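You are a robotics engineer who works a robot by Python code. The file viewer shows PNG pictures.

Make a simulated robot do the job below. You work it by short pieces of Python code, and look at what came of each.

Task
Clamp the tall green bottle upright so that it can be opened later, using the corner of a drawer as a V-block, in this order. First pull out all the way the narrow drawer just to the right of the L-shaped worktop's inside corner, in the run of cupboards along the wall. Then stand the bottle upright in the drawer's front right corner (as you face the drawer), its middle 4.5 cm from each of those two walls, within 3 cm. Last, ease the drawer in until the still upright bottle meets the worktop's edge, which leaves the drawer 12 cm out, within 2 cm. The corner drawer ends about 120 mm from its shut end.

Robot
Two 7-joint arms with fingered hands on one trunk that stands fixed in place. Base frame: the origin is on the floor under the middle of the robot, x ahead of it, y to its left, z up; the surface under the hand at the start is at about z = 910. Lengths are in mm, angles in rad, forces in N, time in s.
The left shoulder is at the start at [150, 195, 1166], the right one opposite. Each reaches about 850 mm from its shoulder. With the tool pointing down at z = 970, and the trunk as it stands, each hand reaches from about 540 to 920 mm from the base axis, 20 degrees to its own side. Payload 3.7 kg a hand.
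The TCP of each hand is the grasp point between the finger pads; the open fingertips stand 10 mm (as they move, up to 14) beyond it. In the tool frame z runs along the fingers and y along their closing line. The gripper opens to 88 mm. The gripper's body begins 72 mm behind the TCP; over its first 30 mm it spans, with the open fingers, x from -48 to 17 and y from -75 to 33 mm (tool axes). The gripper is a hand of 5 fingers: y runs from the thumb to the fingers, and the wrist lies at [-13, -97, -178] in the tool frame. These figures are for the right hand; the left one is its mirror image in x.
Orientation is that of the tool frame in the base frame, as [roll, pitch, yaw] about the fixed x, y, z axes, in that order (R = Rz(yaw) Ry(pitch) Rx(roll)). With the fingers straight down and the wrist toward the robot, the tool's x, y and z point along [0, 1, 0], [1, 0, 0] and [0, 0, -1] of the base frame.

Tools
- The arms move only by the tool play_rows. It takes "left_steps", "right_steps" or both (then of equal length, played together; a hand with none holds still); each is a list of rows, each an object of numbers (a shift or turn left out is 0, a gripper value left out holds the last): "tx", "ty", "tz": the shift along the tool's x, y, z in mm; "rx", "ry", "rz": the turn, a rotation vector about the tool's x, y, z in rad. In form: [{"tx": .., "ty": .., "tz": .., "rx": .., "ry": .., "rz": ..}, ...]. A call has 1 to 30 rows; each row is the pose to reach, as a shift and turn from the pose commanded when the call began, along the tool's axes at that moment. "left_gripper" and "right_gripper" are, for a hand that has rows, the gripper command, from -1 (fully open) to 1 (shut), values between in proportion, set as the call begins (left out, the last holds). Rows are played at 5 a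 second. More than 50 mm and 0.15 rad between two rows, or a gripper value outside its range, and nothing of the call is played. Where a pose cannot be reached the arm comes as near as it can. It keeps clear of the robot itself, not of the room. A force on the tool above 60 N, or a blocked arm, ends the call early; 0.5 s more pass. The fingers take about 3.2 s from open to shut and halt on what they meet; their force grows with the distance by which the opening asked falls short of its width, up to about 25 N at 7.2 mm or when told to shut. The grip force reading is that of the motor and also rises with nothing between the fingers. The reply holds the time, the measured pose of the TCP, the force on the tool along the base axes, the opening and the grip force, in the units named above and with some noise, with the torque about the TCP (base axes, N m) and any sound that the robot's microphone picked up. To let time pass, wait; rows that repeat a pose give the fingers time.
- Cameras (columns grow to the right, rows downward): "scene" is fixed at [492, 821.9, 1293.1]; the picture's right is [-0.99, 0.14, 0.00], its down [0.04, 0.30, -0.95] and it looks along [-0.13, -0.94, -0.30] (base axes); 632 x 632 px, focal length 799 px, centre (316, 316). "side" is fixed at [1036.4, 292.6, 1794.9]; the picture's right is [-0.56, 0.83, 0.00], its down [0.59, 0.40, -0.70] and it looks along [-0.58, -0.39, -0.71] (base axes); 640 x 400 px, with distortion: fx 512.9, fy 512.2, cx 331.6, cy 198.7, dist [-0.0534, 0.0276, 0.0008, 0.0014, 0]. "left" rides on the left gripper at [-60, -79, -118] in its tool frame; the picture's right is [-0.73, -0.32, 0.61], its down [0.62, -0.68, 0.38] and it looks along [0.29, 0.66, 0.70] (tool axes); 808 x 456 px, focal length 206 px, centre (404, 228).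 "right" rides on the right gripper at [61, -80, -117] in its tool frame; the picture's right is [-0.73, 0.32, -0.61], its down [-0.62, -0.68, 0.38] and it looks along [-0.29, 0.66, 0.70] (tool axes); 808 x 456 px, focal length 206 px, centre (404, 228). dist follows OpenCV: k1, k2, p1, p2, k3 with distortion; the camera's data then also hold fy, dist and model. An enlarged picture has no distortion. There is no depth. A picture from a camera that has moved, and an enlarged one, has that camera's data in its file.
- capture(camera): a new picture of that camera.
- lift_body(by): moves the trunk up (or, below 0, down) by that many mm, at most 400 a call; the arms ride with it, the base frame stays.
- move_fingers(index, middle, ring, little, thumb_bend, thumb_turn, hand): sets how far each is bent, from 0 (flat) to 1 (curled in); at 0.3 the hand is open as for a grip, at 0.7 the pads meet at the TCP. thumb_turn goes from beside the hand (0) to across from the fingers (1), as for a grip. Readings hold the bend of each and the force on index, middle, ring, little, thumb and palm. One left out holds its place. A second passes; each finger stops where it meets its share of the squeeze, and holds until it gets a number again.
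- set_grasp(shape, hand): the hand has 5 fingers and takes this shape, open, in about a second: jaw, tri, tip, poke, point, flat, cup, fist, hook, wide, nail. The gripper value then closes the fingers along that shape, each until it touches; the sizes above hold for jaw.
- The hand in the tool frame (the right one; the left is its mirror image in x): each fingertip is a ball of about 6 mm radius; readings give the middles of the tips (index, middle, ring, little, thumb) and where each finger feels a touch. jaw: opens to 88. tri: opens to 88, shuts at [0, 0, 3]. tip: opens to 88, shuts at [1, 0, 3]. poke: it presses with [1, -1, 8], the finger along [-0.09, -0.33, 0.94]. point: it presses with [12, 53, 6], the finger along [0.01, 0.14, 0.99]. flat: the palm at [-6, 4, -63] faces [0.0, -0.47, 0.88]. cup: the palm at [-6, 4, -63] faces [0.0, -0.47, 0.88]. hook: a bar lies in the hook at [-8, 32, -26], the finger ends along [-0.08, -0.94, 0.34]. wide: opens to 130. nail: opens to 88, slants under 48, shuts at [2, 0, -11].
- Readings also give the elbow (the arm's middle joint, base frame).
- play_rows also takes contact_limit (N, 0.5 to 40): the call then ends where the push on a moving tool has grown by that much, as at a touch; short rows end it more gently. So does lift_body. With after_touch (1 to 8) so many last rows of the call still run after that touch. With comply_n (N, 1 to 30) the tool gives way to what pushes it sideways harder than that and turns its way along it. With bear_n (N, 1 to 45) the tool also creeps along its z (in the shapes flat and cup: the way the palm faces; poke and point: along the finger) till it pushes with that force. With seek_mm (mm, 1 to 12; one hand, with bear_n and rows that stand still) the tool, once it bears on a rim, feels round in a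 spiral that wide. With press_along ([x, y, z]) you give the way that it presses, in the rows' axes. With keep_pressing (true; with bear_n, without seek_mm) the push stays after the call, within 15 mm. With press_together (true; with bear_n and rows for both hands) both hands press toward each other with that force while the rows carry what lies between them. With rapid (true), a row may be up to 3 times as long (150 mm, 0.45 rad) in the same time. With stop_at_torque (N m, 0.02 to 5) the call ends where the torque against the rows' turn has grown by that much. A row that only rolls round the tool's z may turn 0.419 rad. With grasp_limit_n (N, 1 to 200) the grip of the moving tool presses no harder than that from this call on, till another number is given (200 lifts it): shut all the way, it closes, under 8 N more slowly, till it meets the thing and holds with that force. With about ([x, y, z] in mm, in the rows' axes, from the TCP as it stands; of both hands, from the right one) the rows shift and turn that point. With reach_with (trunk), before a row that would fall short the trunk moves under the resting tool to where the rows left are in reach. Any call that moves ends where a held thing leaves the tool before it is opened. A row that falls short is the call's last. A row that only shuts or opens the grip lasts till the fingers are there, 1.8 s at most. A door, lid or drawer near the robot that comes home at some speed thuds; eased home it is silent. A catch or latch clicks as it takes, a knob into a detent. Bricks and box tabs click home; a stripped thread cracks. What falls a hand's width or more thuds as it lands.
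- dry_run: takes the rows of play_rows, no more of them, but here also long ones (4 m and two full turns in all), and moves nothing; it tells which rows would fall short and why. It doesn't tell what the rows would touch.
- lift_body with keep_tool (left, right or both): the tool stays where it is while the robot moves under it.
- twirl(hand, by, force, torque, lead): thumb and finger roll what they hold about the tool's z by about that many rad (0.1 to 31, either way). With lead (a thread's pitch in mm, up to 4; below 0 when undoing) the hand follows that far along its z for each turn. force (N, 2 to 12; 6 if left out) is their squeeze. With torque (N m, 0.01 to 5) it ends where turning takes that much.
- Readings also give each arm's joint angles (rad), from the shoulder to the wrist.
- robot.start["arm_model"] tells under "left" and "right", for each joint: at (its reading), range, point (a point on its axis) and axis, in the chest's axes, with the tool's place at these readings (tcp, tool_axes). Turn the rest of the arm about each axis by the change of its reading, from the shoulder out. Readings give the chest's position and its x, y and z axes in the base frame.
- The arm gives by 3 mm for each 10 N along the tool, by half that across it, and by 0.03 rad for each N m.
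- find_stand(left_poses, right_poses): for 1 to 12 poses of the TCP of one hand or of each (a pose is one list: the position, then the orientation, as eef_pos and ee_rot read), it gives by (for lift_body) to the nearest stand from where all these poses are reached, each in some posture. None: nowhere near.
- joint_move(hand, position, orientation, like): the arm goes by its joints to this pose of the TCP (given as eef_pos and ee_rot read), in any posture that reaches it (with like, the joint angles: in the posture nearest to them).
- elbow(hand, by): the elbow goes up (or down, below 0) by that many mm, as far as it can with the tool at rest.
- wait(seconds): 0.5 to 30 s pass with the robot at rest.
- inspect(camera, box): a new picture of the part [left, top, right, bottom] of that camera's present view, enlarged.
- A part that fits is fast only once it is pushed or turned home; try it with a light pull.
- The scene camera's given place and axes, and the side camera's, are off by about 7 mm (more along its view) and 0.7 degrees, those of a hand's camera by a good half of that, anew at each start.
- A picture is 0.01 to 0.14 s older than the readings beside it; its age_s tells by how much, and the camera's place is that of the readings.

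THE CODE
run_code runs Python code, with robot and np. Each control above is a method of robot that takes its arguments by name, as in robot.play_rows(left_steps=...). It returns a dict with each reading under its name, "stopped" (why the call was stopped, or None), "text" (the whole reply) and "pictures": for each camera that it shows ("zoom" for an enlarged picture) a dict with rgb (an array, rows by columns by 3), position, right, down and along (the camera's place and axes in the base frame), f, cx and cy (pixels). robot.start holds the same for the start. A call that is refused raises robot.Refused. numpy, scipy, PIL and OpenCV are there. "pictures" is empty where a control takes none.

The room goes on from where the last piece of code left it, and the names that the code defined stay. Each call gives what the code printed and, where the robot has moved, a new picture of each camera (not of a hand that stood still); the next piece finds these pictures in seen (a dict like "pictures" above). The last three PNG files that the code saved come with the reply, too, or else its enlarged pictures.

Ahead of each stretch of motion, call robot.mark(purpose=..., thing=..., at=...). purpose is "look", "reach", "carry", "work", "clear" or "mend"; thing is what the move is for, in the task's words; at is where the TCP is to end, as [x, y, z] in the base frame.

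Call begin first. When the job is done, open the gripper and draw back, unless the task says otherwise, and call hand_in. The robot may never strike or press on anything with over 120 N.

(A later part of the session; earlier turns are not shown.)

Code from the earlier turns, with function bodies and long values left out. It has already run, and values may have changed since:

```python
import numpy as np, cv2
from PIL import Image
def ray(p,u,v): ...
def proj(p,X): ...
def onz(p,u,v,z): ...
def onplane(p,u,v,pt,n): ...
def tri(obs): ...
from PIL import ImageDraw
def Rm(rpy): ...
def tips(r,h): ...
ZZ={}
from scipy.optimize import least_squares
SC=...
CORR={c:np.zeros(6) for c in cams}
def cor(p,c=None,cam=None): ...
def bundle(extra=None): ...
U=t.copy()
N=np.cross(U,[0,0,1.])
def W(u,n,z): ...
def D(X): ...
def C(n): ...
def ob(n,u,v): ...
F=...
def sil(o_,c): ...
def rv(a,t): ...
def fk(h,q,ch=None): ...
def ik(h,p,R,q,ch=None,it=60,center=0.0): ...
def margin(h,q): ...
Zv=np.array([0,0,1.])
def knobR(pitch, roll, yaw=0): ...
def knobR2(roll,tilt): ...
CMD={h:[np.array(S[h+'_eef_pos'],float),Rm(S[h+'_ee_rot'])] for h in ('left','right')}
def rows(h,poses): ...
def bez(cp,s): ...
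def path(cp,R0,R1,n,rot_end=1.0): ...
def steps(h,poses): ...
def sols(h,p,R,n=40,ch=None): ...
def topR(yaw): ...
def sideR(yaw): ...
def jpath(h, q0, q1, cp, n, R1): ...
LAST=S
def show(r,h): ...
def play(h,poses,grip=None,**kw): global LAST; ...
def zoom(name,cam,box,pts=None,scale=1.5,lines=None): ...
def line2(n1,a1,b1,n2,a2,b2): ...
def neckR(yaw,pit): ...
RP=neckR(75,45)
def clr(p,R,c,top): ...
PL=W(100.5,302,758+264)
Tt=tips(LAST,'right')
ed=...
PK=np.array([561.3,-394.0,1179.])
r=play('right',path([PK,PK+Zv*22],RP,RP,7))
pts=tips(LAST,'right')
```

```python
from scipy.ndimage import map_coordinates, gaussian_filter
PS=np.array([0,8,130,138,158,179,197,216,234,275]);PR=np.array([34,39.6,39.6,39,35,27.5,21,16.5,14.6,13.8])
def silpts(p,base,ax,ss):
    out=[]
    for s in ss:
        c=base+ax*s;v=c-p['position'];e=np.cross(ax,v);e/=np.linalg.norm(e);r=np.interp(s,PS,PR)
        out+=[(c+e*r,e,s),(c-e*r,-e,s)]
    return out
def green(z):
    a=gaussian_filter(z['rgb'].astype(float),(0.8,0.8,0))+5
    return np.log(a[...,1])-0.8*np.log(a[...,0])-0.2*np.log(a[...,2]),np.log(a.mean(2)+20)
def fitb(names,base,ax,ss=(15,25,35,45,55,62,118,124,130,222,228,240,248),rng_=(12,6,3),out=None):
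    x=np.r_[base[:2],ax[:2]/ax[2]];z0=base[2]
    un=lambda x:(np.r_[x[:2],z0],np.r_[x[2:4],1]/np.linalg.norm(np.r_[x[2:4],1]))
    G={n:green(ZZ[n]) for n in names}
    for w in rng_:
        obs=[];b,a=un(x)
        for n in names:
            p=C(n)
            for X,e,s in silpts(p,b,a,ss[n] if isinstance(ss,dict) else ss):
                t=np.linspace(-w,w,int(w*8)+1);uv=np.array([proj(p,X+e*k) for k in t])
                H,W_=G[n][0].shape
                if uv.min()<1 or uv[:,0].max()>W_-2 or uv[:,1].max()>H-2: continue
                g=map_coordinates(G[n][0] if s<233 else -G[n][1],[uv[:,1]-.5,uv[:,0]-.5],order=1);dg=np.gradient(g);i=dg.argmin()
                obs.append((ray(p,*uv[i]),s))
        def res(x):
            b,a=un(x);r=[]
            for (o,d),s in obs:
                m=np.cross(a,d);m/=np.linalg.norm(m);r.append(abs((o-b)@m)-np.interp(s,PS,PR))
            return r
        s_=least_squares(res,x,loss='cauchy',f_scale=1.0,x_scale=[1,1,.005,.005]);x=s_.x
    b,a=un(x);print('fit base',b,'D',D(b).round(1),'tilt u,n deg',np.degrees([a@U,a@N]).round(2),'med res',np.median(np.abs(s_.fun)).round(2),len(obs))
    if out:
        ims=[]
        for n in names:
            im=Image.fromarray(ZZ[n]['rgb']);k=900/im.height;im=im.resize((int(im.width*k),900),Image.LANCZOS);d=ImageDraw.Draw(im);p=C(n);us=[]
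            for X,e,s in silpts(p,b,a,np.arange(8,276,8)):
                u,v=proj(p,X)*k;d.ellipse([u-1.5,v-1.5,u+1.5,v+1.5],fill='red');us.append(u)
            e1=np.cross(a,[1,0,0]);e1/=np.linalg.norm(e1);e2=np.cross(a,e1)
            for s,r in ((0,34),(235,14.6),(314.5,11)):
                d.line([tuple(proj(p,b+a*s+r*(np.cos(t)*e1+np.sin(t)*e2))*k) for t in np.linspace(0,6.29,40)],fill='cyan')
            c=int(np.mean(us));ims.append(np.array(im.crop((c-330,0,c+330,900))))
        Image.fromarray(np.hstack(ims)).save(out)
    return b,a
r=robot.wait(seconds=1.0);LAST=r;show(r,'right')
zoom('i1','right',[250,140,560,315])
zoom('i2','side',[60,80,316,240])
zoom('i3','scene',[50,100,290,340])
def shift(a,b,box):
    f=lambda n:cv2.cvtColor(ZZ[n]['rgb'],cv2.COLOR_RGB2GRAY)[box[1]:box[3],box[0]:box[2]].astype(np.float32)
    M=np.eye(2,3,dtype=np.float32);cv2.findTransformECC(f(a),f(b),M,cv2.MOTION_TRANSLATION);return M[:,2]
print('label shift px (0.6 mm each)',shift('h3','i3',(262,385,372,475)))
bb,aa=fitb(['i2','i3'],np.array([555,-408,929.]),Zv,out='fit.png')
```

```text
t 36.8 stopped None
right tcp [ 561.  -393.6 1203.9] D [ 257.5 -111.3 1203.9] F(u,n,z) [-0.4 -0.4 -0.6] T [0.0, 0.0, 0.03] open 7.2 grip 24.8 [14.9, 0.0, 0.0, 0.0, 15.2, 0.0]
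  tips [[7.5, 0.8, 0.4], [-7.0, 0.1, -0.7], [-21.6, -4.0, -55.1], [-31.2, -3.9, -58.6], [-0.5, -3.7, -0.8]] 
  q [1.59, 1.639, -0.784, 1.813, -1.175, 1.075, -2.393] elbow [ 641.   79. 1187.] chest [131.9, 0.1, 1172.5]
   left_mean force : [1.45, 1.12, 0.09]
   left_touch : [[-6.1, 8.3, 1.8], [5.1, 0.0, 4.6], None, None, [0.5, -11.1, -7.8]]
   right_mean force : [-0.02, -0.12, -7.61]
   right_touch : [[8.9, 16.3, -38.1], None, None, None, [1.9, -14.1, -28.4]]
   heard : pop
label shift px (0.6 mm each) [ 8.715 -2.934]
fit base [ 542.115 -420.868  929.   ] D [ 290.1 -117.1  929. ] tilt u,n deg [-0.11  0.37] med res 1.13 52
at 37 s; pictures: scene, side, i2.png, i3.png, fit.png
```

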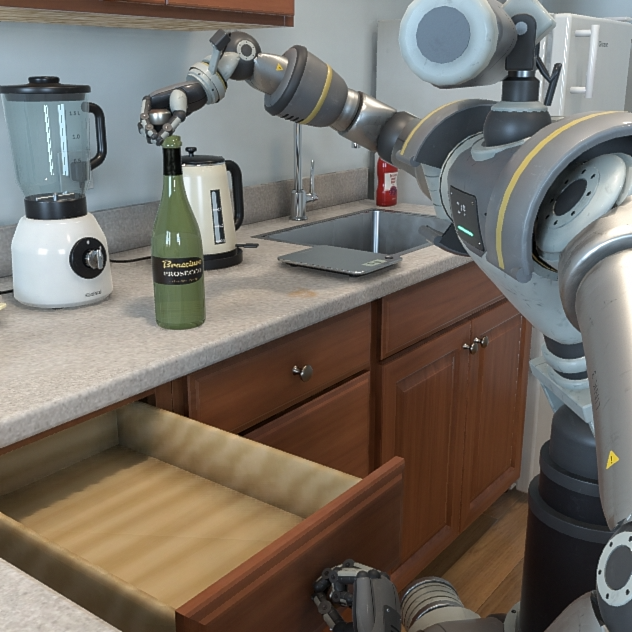

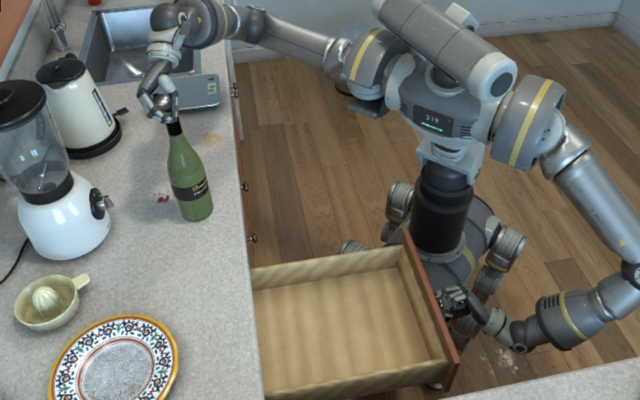

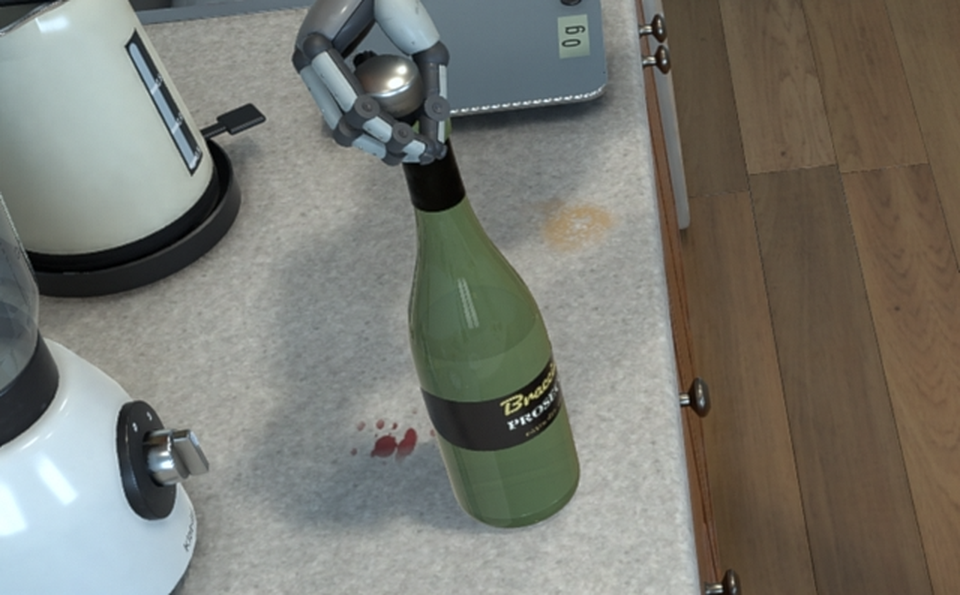

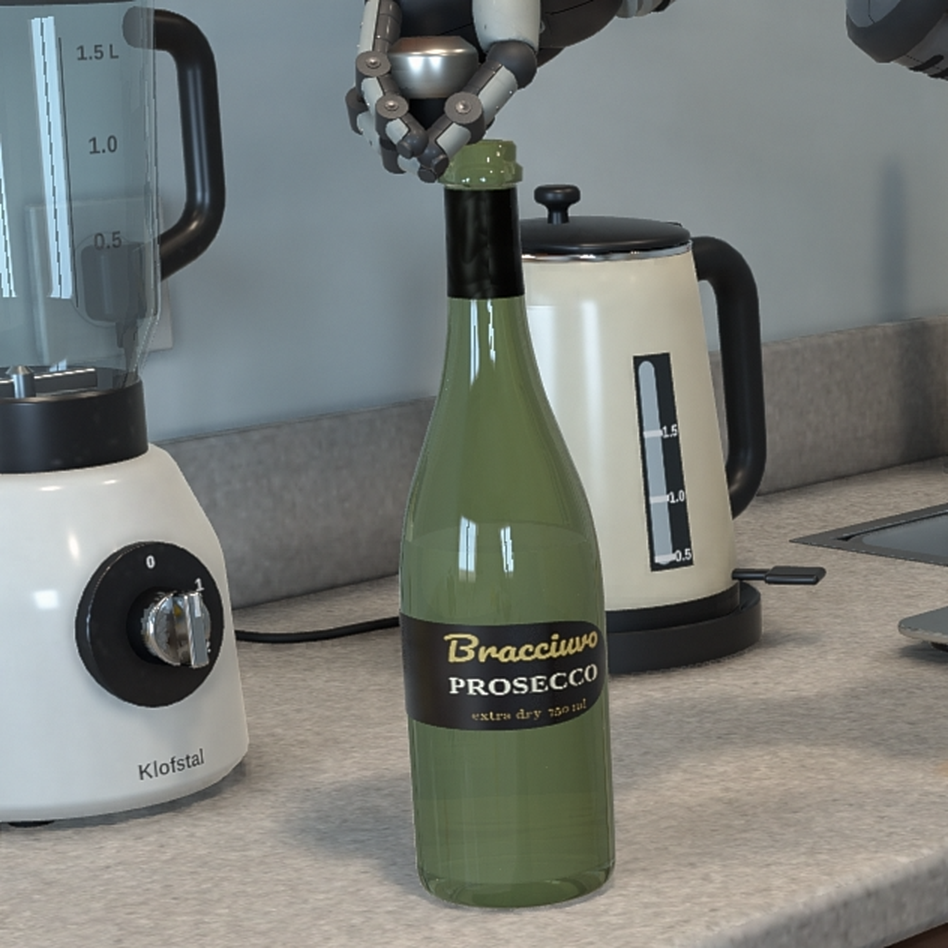

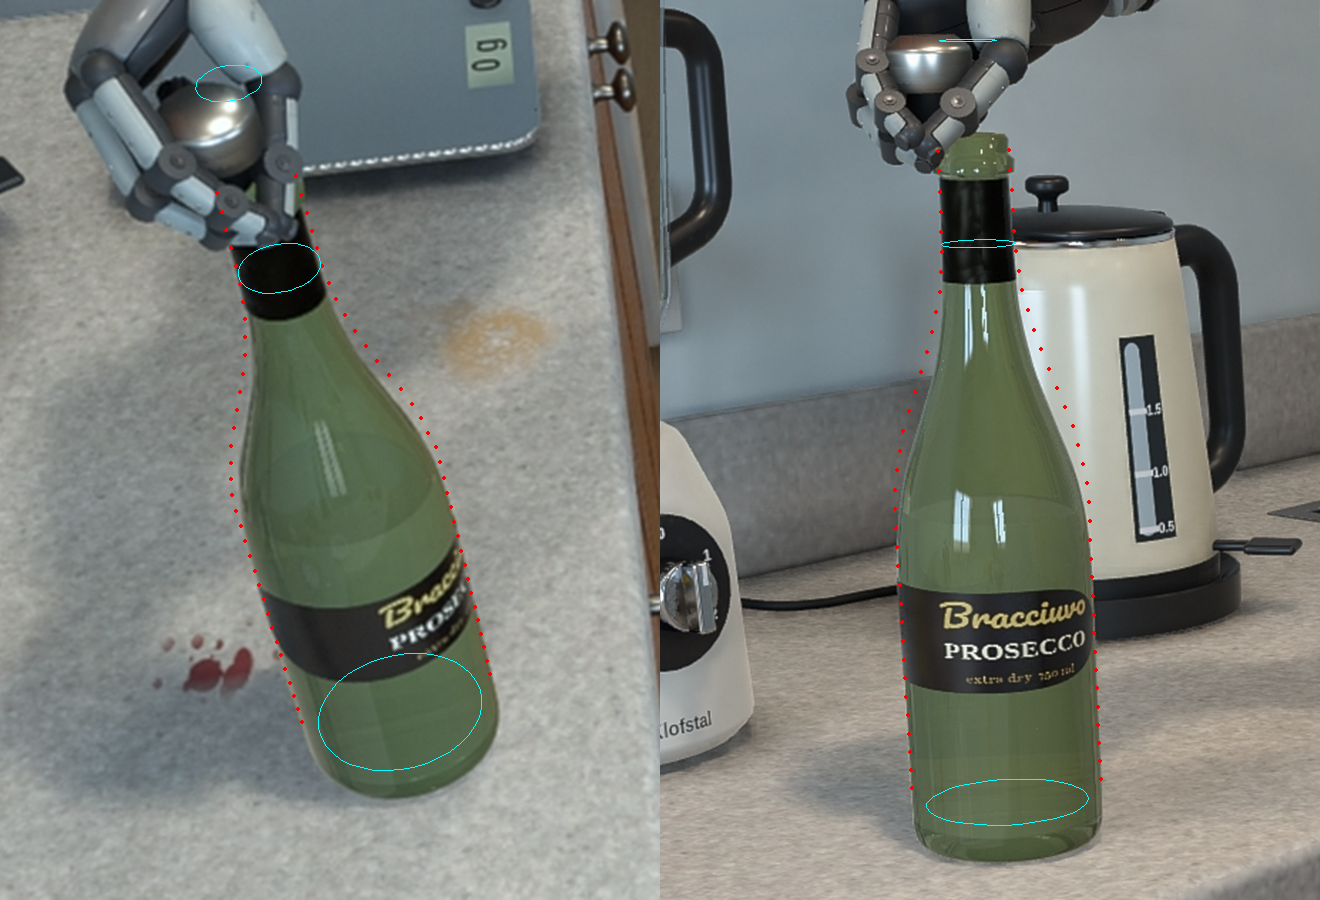

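```python
zoom('j1','scene',[110,85,216,191])
zoom('j2','side',[112,75,219,142],None,2)
zoom('j3','right',[310,205,540,335]);
print(LAST['right_ee_rot'])
```

```text
[-3.14, -0.783, 1.306]
at 37 s; pictures: j1.png, j2.png, j3.png
```

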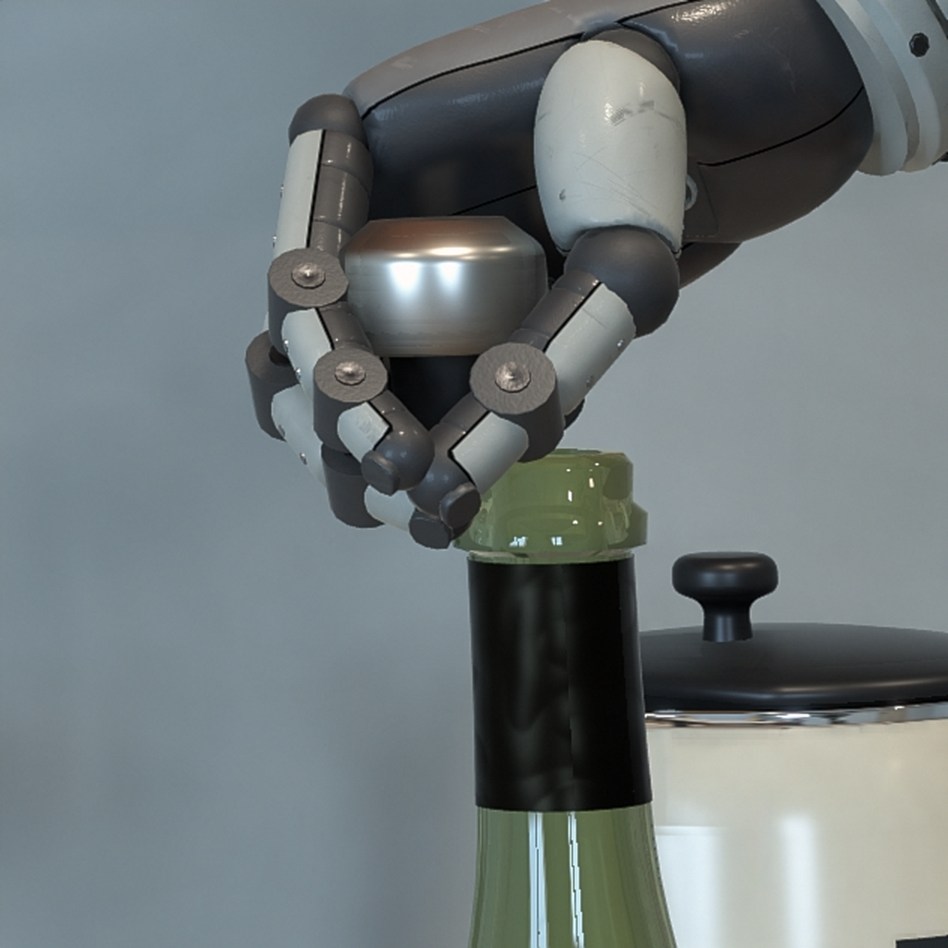

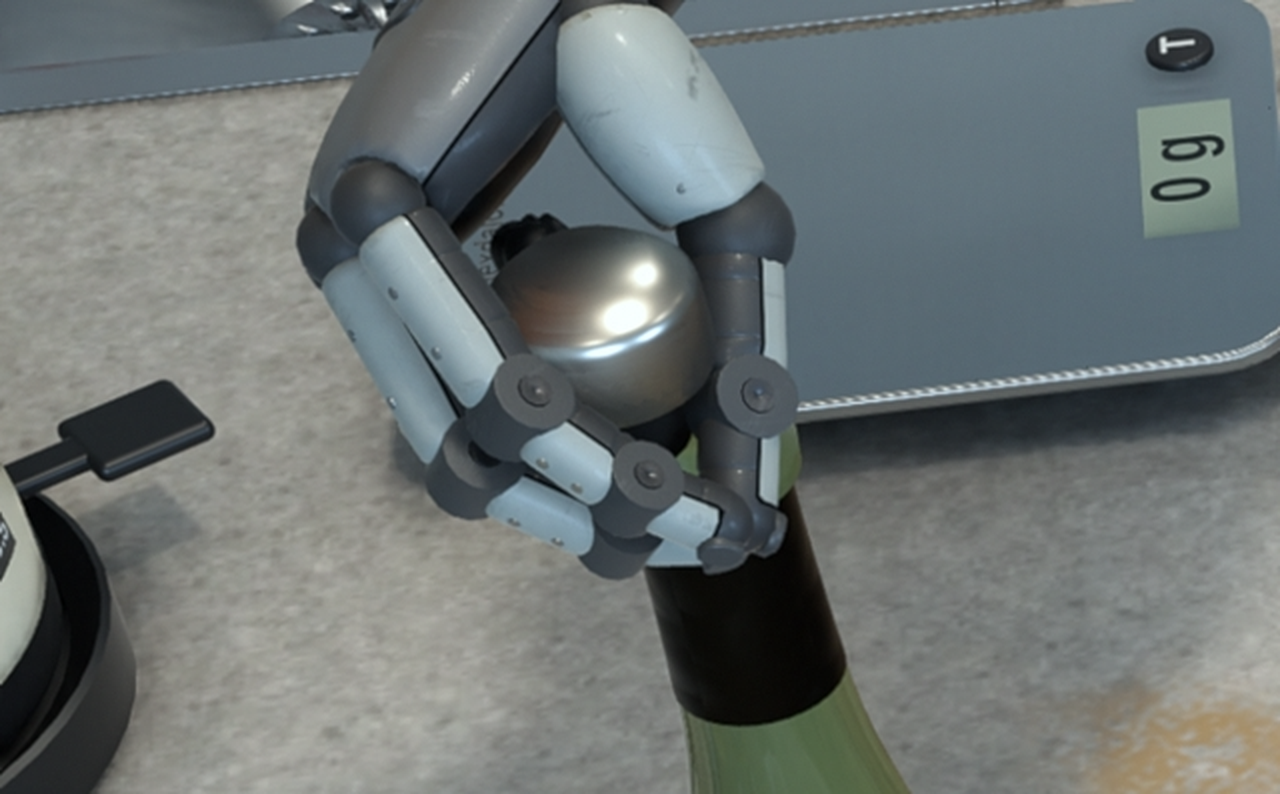

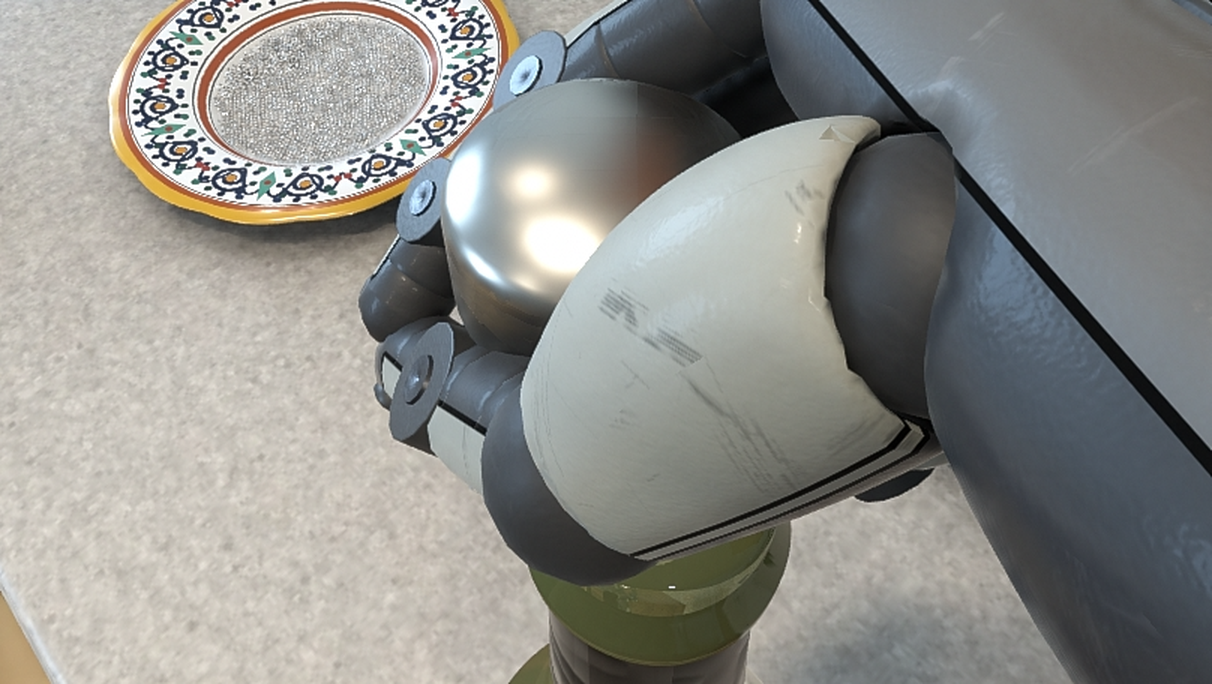

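```python
zoom('i2','side',[60,80,316,240])
zoom('i3','scene',[50,100,290,340])
bb,aa=fitb(['i2','i3'],np.array([542,-421,914.]),Zv,rng_=(5,3,2),out='fit.png')
```

```text
fit base [ 542.099 -420.336  914.   ] D [ 289.8 -116.7  914. ] tilt u,n deg [-0.01  0.14] med res 0.7 52
at 37 s; pictures: i2.png, i3.png, fit.png
```

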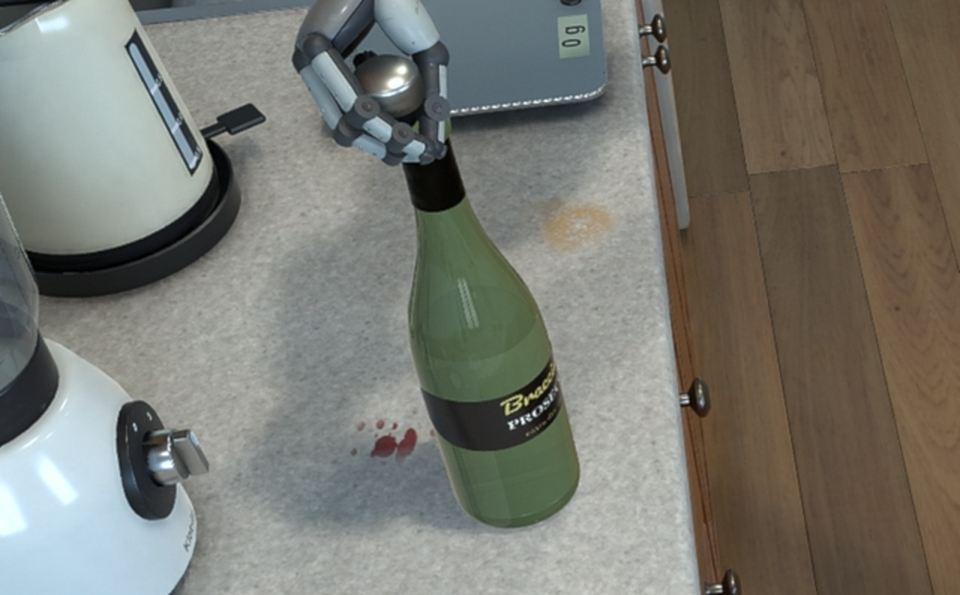

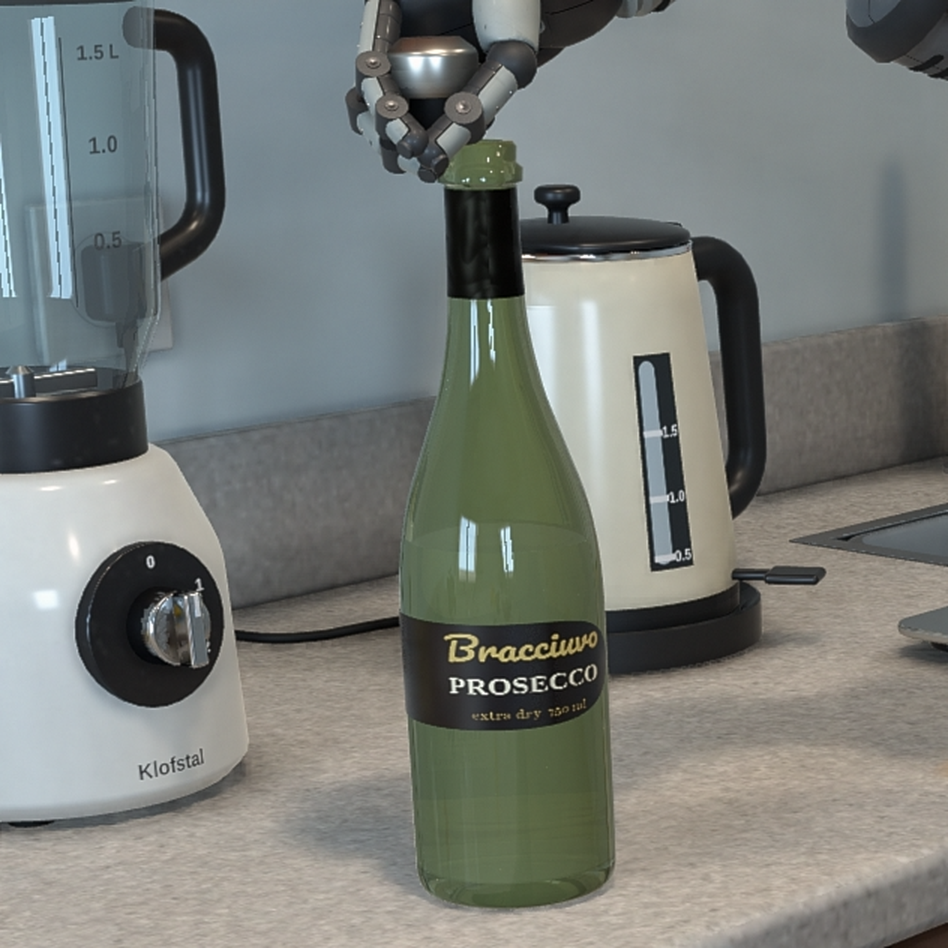

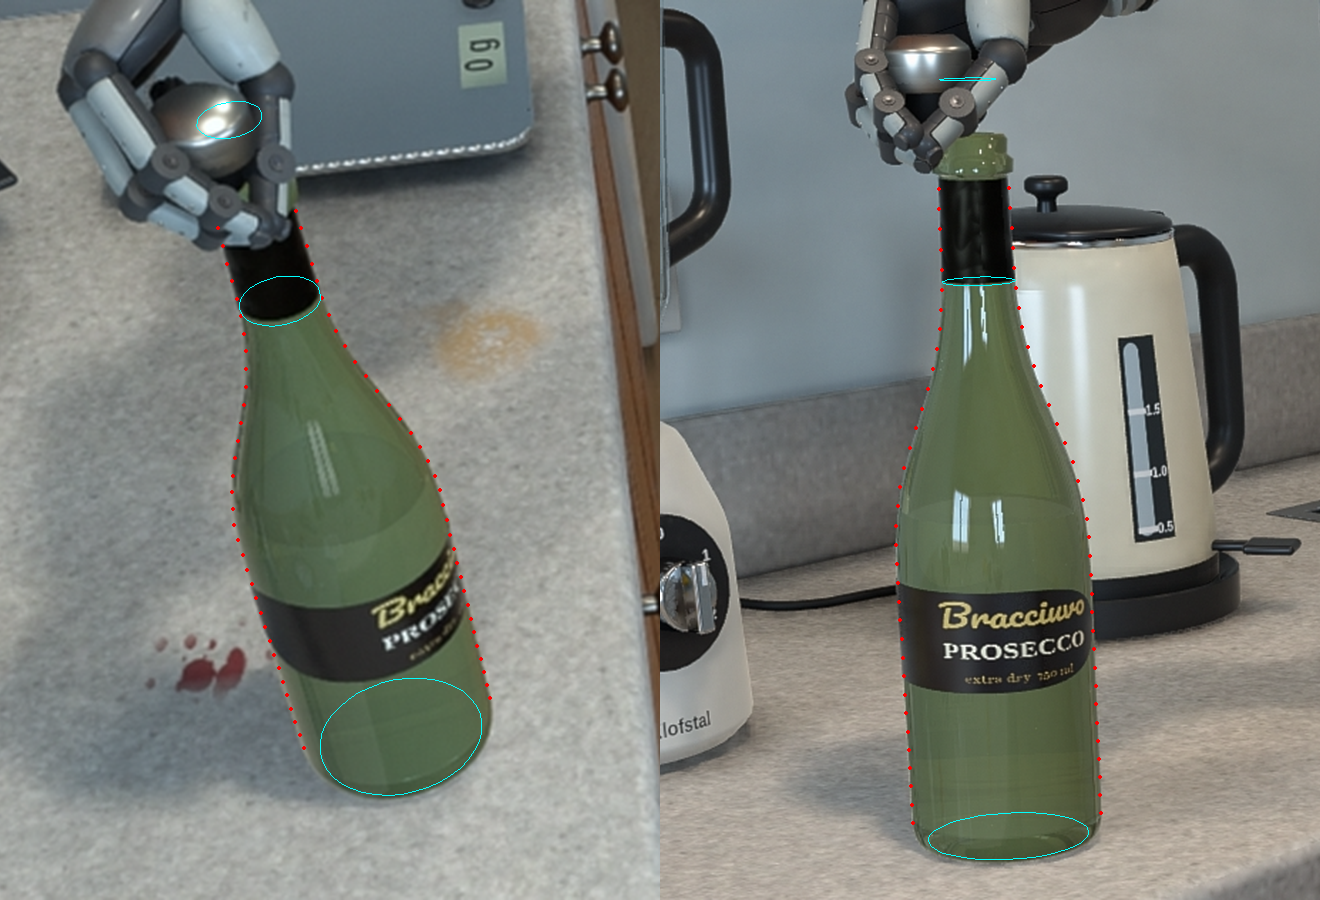

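```python
from scipy.spatial import ConvexHull
CAP=[(0,15.5),(2,17.0),(15.3,17.0),(21.4,11.1)]   # height over the cap's underside, radius
def circ(c,a,r,n=72):
    e1=np.cross(a,[1,0,0]);e1/=np.linalg.norm(e1);e2=np.cross(a,e1);t=np.linspace(0,2*np.pi,n)
    return c+r*(np.cos(t)[:,None]*e1+np.sin(t)[:,None]*e2)
def projm(p,X):
    d=X-p['position'];z=d@p['along'];return np.c_[p['cx']+p['f']*(d@p['right'])/z,p['cy']+p['f']*(d@p['down'])/z]
def hullres(p,sc_,c,a,pts,prof=CAP):
    uv=projm(p,np.vstack([circ(c+a*s,a,r) for s,r in prof]))*sc_;E=ConvexHull(uv).equations
    return (np.array(pts)@E[:,:2].T+E[:,2]).max(1)/sc_/p['f']*((c-p['position'])@p['along'])
def unit(t): v=np.r_[t,1.];return v/np.linalg.norm(v)
def fitcap(O,c0,vertical=False,prof=CAP):
    f=lambda x:np.concatenate([hullres(C(n),SC[n],x[:3],unit(x[3:]),O[n],prof) for n in O]+[x[3:]*(1000 if vertical else 0.5)])
    s=least_squares(f,np.r_[c0,0,0],x_scale=[1,1,1,.05,.05],diff_step=None);print('cap',s.x[:3],'tilt deg x,y',np.degrees(s.x[3:]),'rms',s.fun.std().round(2));return s.x[:3],unit(s.x[3:])
Og={'g3':[(373,105),(373,130),(381,147),(420,148),(468,135),(467,104),(450,86),(420,85),(388,86)],
    'g2':[(376,285),(385,258),(410,238),(445,232),(480,238),(505,255),(518,285),(520,320),(500,345),(460,358),(420,354),(392,330)]}
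c0,_=fitcap(Og,[562,-393,1207],True)
g1pts=[(427,362),(440,320),(475,284),(520,266),(570,261),(620,272),(655,300),(669,350),(671,410),(655,455),(570,497),(530,500),(485,487),(450,445),(432,400)]
# refit the right camera: far points + the cap at its known place
def rr(c):
    p=cor(ZZ['g1'],c);r=list(hullres(p,1.5,c0,Zv,g1pts)/0.5)
    for n,u,v,X in [('g1',415,107,F['red']),('h1',423,133,F['red']),('b2',1168,135,F['red']),('b2',573,602,F['K1']),('b2',283,321,F['K6']),('right0',507,843,F['K4']),('right0',491,798,F['K5'])]:
        p=cor(ZZ[n],c);r+=list((proj(p,X)-np.array([u,v])/SC[n])/p['f']*((X-p['position'])@p['along'])/2)
    return r
s=least_squares(rr,CORR['right'],x_scale=[1,1,1,.003,.003,.003]);print(CORR['right'],s.x,s.fun.round(1));CORR['right']=s.x
Oj={'j1':[(345,252),(358,233),(372,219),(430,216),(500,216),(522,229),(545,252),(547,280),(400,356),(435,357),(470,356)],
    'j2':[(497,272),(525,246),(570,229),(610,226),(655,236),(690,260),(705,295),(714,345),(707,382),(685,404),(650,421),(622,427)],
    'j3':[(441,215),(448,165),(480,117),(530,90),(600,78),(670,88),(720,115),(447,265),(457,310),(478,343)]}
cS,aS=fitcap(Oj,[559,-412,1224])
fitcap({k:Oj[k] for k in('j1','j2')},[559,-412,1224])
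ed=[('j1',469,575),('j1',636,575),('j1',476,795),('j1',651,795),('j2',647,580),('j2',799,510),('j2',674,685),('j2',843,655),('j3',549,630),('j3',749,650)]
s=least_squares(lambda x:[abs(sil(ob(*e),x[:2])[0])-np.interp(sil(ob(*e),x[:2])[1]-914,PS,PR) for e in ed],[542,-420]);print('neck',s.x,s.fun);BN2=s.x
print('mouth top',sil(ob('j1',580,451),BN2),'plug edge',sil(ob('j1',388,375),cS),sil(ob('j2',690,430),cS))
Rr=Rm(LAST['right_ee_rot']);pr=np.array(LAST['right_eef_pos'])
print('in tool',Rr.T@(cS-pr),Rr.T@aS,LAST['right_bend'],LAST['left_bend'])
a=ZZ['j1']['rgb'].astype(float);a=255*np.clip(a/110,0,1)**0.6;Image.fromarray(a[200:400,200:440].astype(np.uint8)).resize((1200,1000),Image.BICUBIC).save('k1.png')
a=ZZ['j2']['rgb'].astype(float);a=255*np.clip(a/130,0,1)**0.6;Image.fromarray(a[170:300,260:420].astype(np.uint8)).resize((1120,910),Image.BICUBIC).save('k2.png')
```

```text
cap [ 561.085 -395.629 1207.911] tilt deg x,y [-0.  0.] rms 0.41
[ 7.269 -1.395  8.3   -0.001  0.001  0.004] [ 5.311 -4.343  8.823 -0.004  0.001  0.001] [-0.8 -0.1  0.5 -1.2 -0.8  0.8 -0.1 -0.7 -0.5  0.3 -0.9 -0.2  0.2 -0.3  0.4 -1.8  1.1 -2.1  1.3  1.1  0.3  0.4 -0.   0.5 -1.   0.6 -0.1  0.2 -0.7]
cap [ 556.595 -415.628 1224.864] tilt deg x,y [-1.646  0.998] rms 0.37
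cap [ 556.277 -416.214 1224.631] tilt deg x,y [-0.776  1.05 ] rms 0.32
neck [ 541.614 -420.511] [ 0.037 -0.032  0.313 -0.162 -0.456 -0.09  -0.252  0.102 -0.446 -0.01 ]
mouth top (np.float64(5.618136222694687), np.float64(1207.6217371805826)) plug edge (np.float64(-9.93244718552588), np.float64(1220.7519879402803)) (np.float64(9.504169054555689), np.float64(1211.2938656804015))
in tool [ -1.099   1.465 -30.672] [ 0.712 -0.033 -0.702] [0.73, 0.73, 1.0, 1.0, 0.65, 1.0] [0.69, 0.73, 1.0, 1.0, 0.63, 1.0]
at 37 s; pictures: k1.png, k2.png
```

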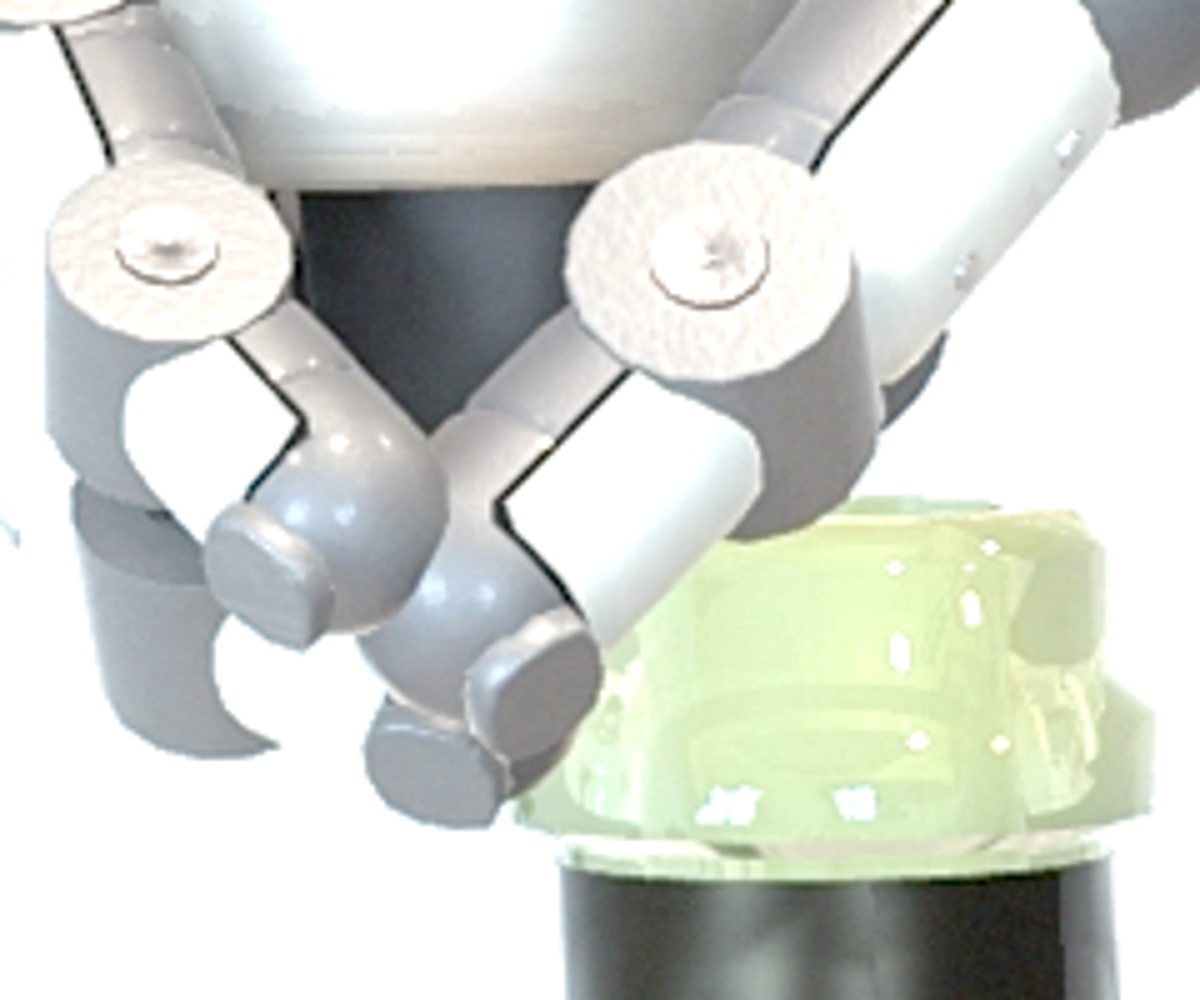

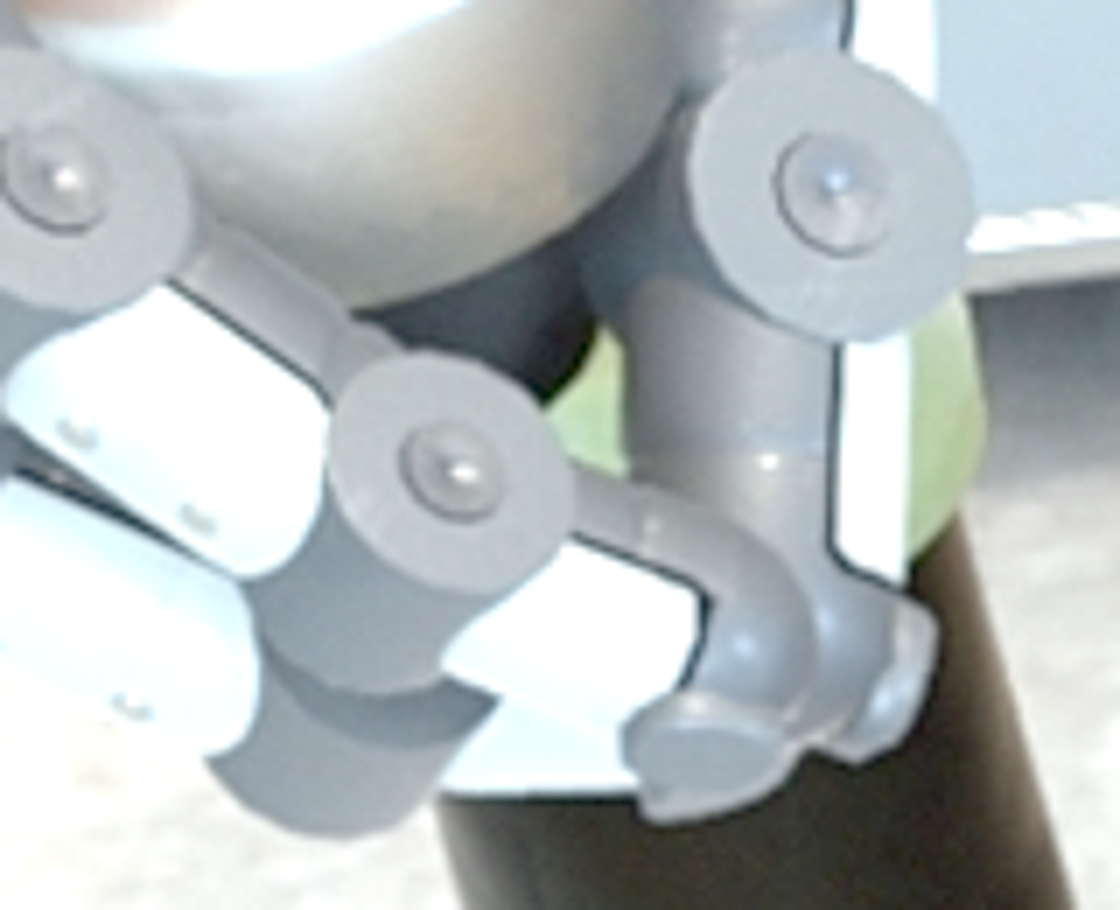

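```python
robot.mark(purpose='mend',thing='stopper of the tall green bottle',at=[float(x) for x in pr+np.array([-15.3,-4.4,-17])])
print(LAST['left_finger forces'],LAST['left_fingertips'],LAST['left_bend'])
r=robot.move_fingers(little=1.0,hand='left');LAST=r
show(r,'left');show(r,'right');print(r['left_bend'],r['left_shape'])
zoom('l1','scene',[110,85,216,191])
zoom('l3','right',[310,205,540,335]);
```

```text
[20.8, 15.1, 0.0, 0.0, 30.9, 0.1] [[-7.6, 9.9, 2.0], [8.4, -1.2, 0.2], [22.1, -5.0, -55.8], [31.1, -4.1, -58.4], [-0.4, -9.3, -0.3]] [0.69, 0.73, 1.0, 1.0, 0.63, 1.0]
t 38.1 stopped None
left tcp [392.7 143.1 799.2] D [ -4.5 386.5 799.2] F(u,n,z) [-2.3 -1.9 -1.4] T [-0.16, -0.09, -0.06] open 5.4 grip 30.8 [19.6, 12.3, 0.0, 0.0, 29.6, 0.1]
  tips [[-7.7, 10.1, 2.0], [8.4, -1.2, 0.2], [20.7, -4.6, -55.2], [29.9, -8.1, -55.7], [-0.4, -9.3, -0.3]] 
  q [0.953, 1.126, -1.778, 1.728, 0.391, 1.21, -0.7] elbow [-140.  736. 1023.] chest [131.9, 0.2, 1172.3]
   left_mean force : [2.6, 0.58, 0.17]
   left_touch : [[-8.9, 16.3, -10.7], [6.8, -1.9, 4.9], None, None, [0.2, -10.9, -9.0]]
   right_mean force : [-0.16, 0.07, -0.32]
   right_touch : [[7.8, 17.1, -36.3], None, None, None, [2.1, -16.8, -27.5]]
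t 38.1 stopped None
right tcp [ 560.2 -393.2 1203.1] D [ 257.8 -110.4 1203.1] F(u,n,z) [-0.   0.3 -1.6] T [0.01, 0.01, 0.01] open 6.4 grip 24.9 [17.0, 0.1, 0.1, 0.0, 16.6, 0.1]
  tips [[6.3, 1.9, 0.5], [-8.0, -1.5, -0.8], [-21.6, -4.0, -55.1], [-31.2, -3.9, -58.6], [0.0, -4.8, -1.0]] 
  q [1.59, 1.637, -0.784, 1.815, -1.175, 1.077, -2.393] elbow [ 641.   79. 1187.] chest [131.9, 0.2, 1172.3]
   left_mean force : [2.6, 0.58, 0.17]
   left_touch : [[-8.9, 16.3, -10.7], [6.8, -1.9, 4.9], None, None, [0.2, -10.9, -9.0]]
   right_mean force : [-0.16, 0.07, -0.32]
   right_touch : [[7.8, 17.1, -36.3], None, None, None, [2.1, -16.8, -27.5]]
[0.69, 0.73, 1.0, 1.0, 0.63, 1.0] fingers
at 38 s; pictures: scene, left, side, l1.png, l3.png
```

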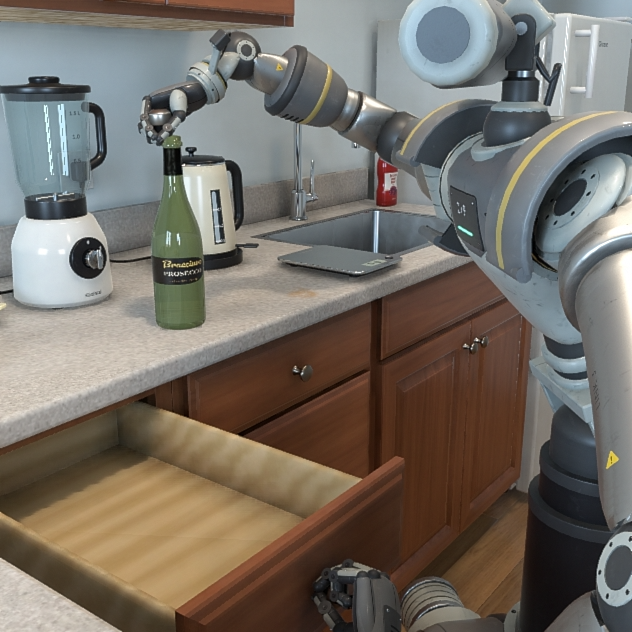

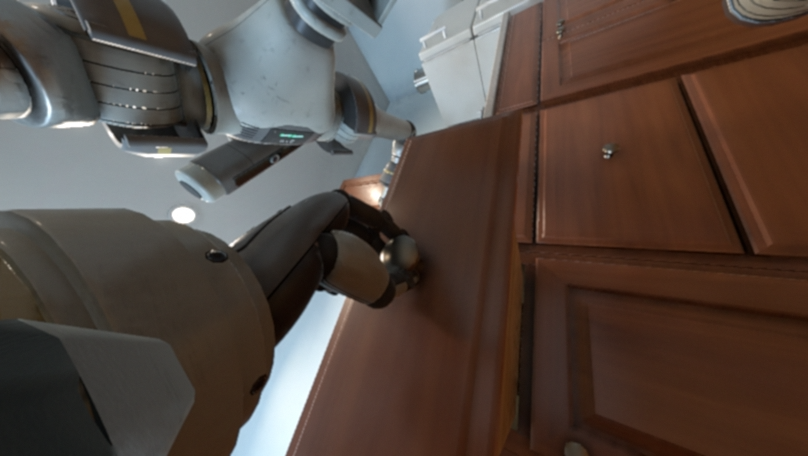

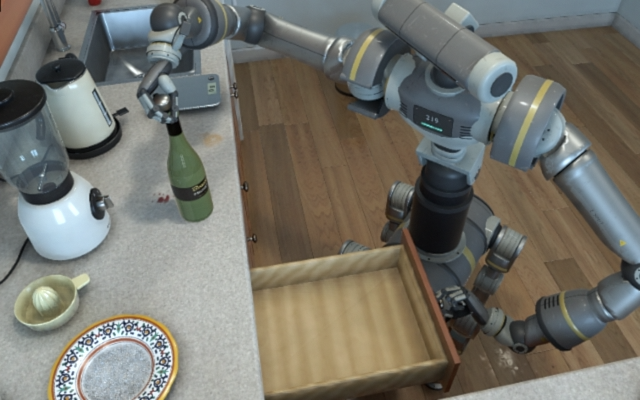

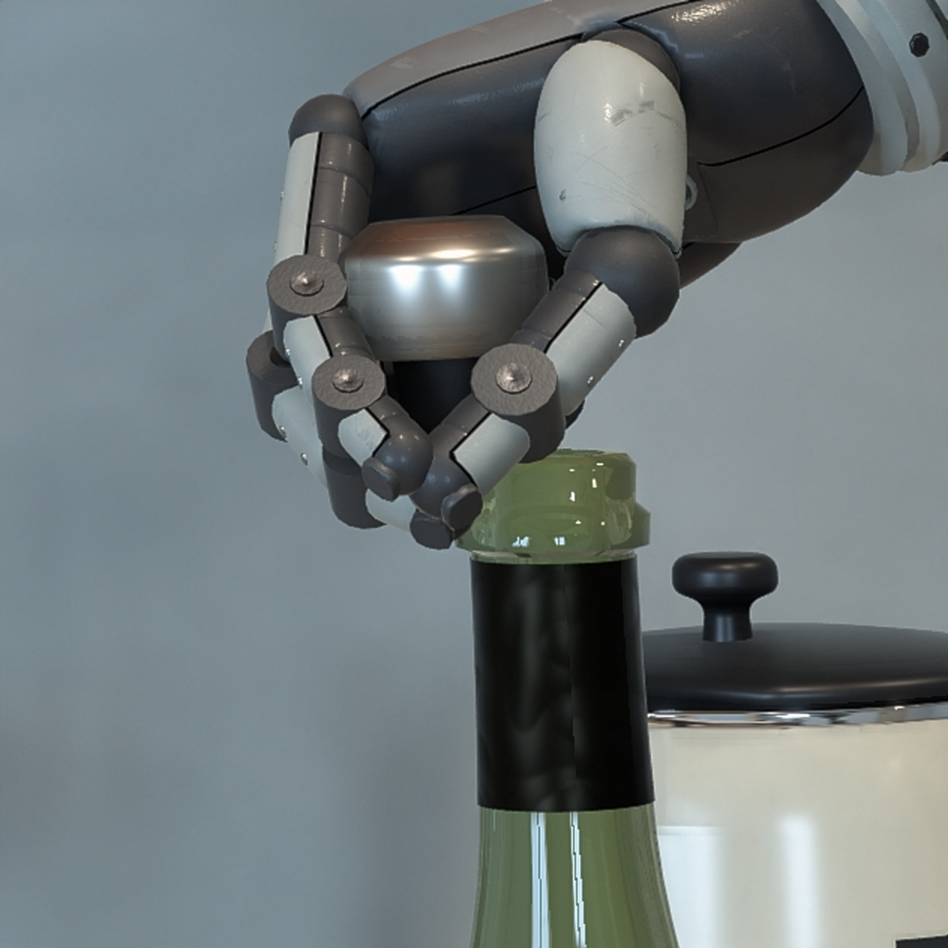

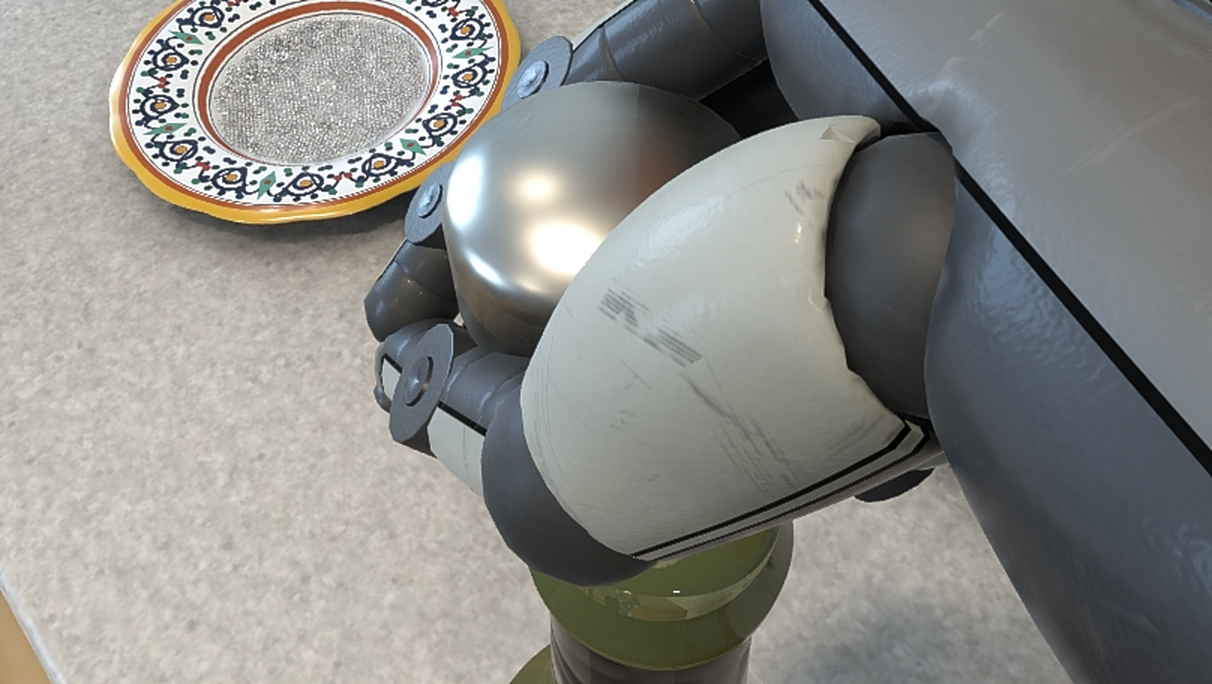

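```python
r=robot.move_fingers(middle=0.55,hand='right');LAST=r;show(r,'right')
if r['right_finger forces'][0]>3:
    p0=CMD['right'][0].copy();dv=np.array([-13.5,-4.6,0])
    r=play('right',[(p0+dv*0.3+Zv*2,RP),(p0+dv*0.8+Zv*2,RP),(p0+dv+Zv*1.5,RP)])
zoom('m1','scene',[110,85,216,191])
zoom('m2','side',[112,75,219,142],None,2)
zoom('m3','right',[310,205,540,335]);
```

```text
t 39.2 stopped None
right tcp [ 560.1 -393.3 1203.2] D [ 257.9 -110.4 1203.2] F(u,n,z) [-0.3 -0.3 -0.5] T [0.02, -0.01, 0.0] open 0.0 grip 19.1 [19.7, 0.0, 0.0, 0.0, 18.6, 0.0]
  tips [[5.9, -0.3, 0.1], [-8.4, 22.5, 3.1], [-21.6, -4.0, -55.1], [-31.2, -3.9, -58.6], [-1.8, -3.9, -0.9]] 
  q [1.59, 1.639, -0.784, 1.815, -1.175, 1.077, -2.393] elbow [ 641.   79. 1187.] chest [131.9, 0.2, 1172.3]
   left_mean force : [2.66, 0.65, 0.09]
   left_touch : [[-9.0, 16.4, -11.5], [6.4, -1.9, 5.5], None, None, [0.8, -10.8, -9.2]]
   right_mean force : [-0.03, 0.14, -0.14]
   right_touch : [[9.7, 16.8, -34.6], None, None, None, [0.6, -15.0, -28.8]]
t 40.0 stopped None
right tcp [ 546.9 -397.3 1205.7] D [ 270.1 -103.9 1205.7] F(u,n,z) [0.1 0.1 0. ] T [0.02, 0.01, -0.01] open 0.0 grip 18.2 [18.1, 0.0, 0.0, 0.1, 18.1, 0.0]
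  tips [[5.9, -0.3, 0.1], [-8.4, 22.5, 3.1], [-21.6, -4.0, -55.1], [-31.2, -3.9, -58.6], [-1.5, -2.5, -1.5]] 
  q [1.588, 1.689, -0.791, 1.836, -1.133, 1.066, -2.416] elbow [ 647.   92. 1191.] chest [131.9, 0.2, 1172.3]
   left_touch : [[-8.9, 16.0, -11.0], [7.0, -2.2, 5.9], None, None, [-0.1, -11.1, -9.2]]
   right_touch : [[7.9, 17.7, -37.4], None, None, None, [0.0, -15.4, -30.3]]
   right joints allow a turn about the tool's z of : [2.269, -0.349]
at 40 s; pictures: scene, right, side, m1.png, m2.png, m3.png
```

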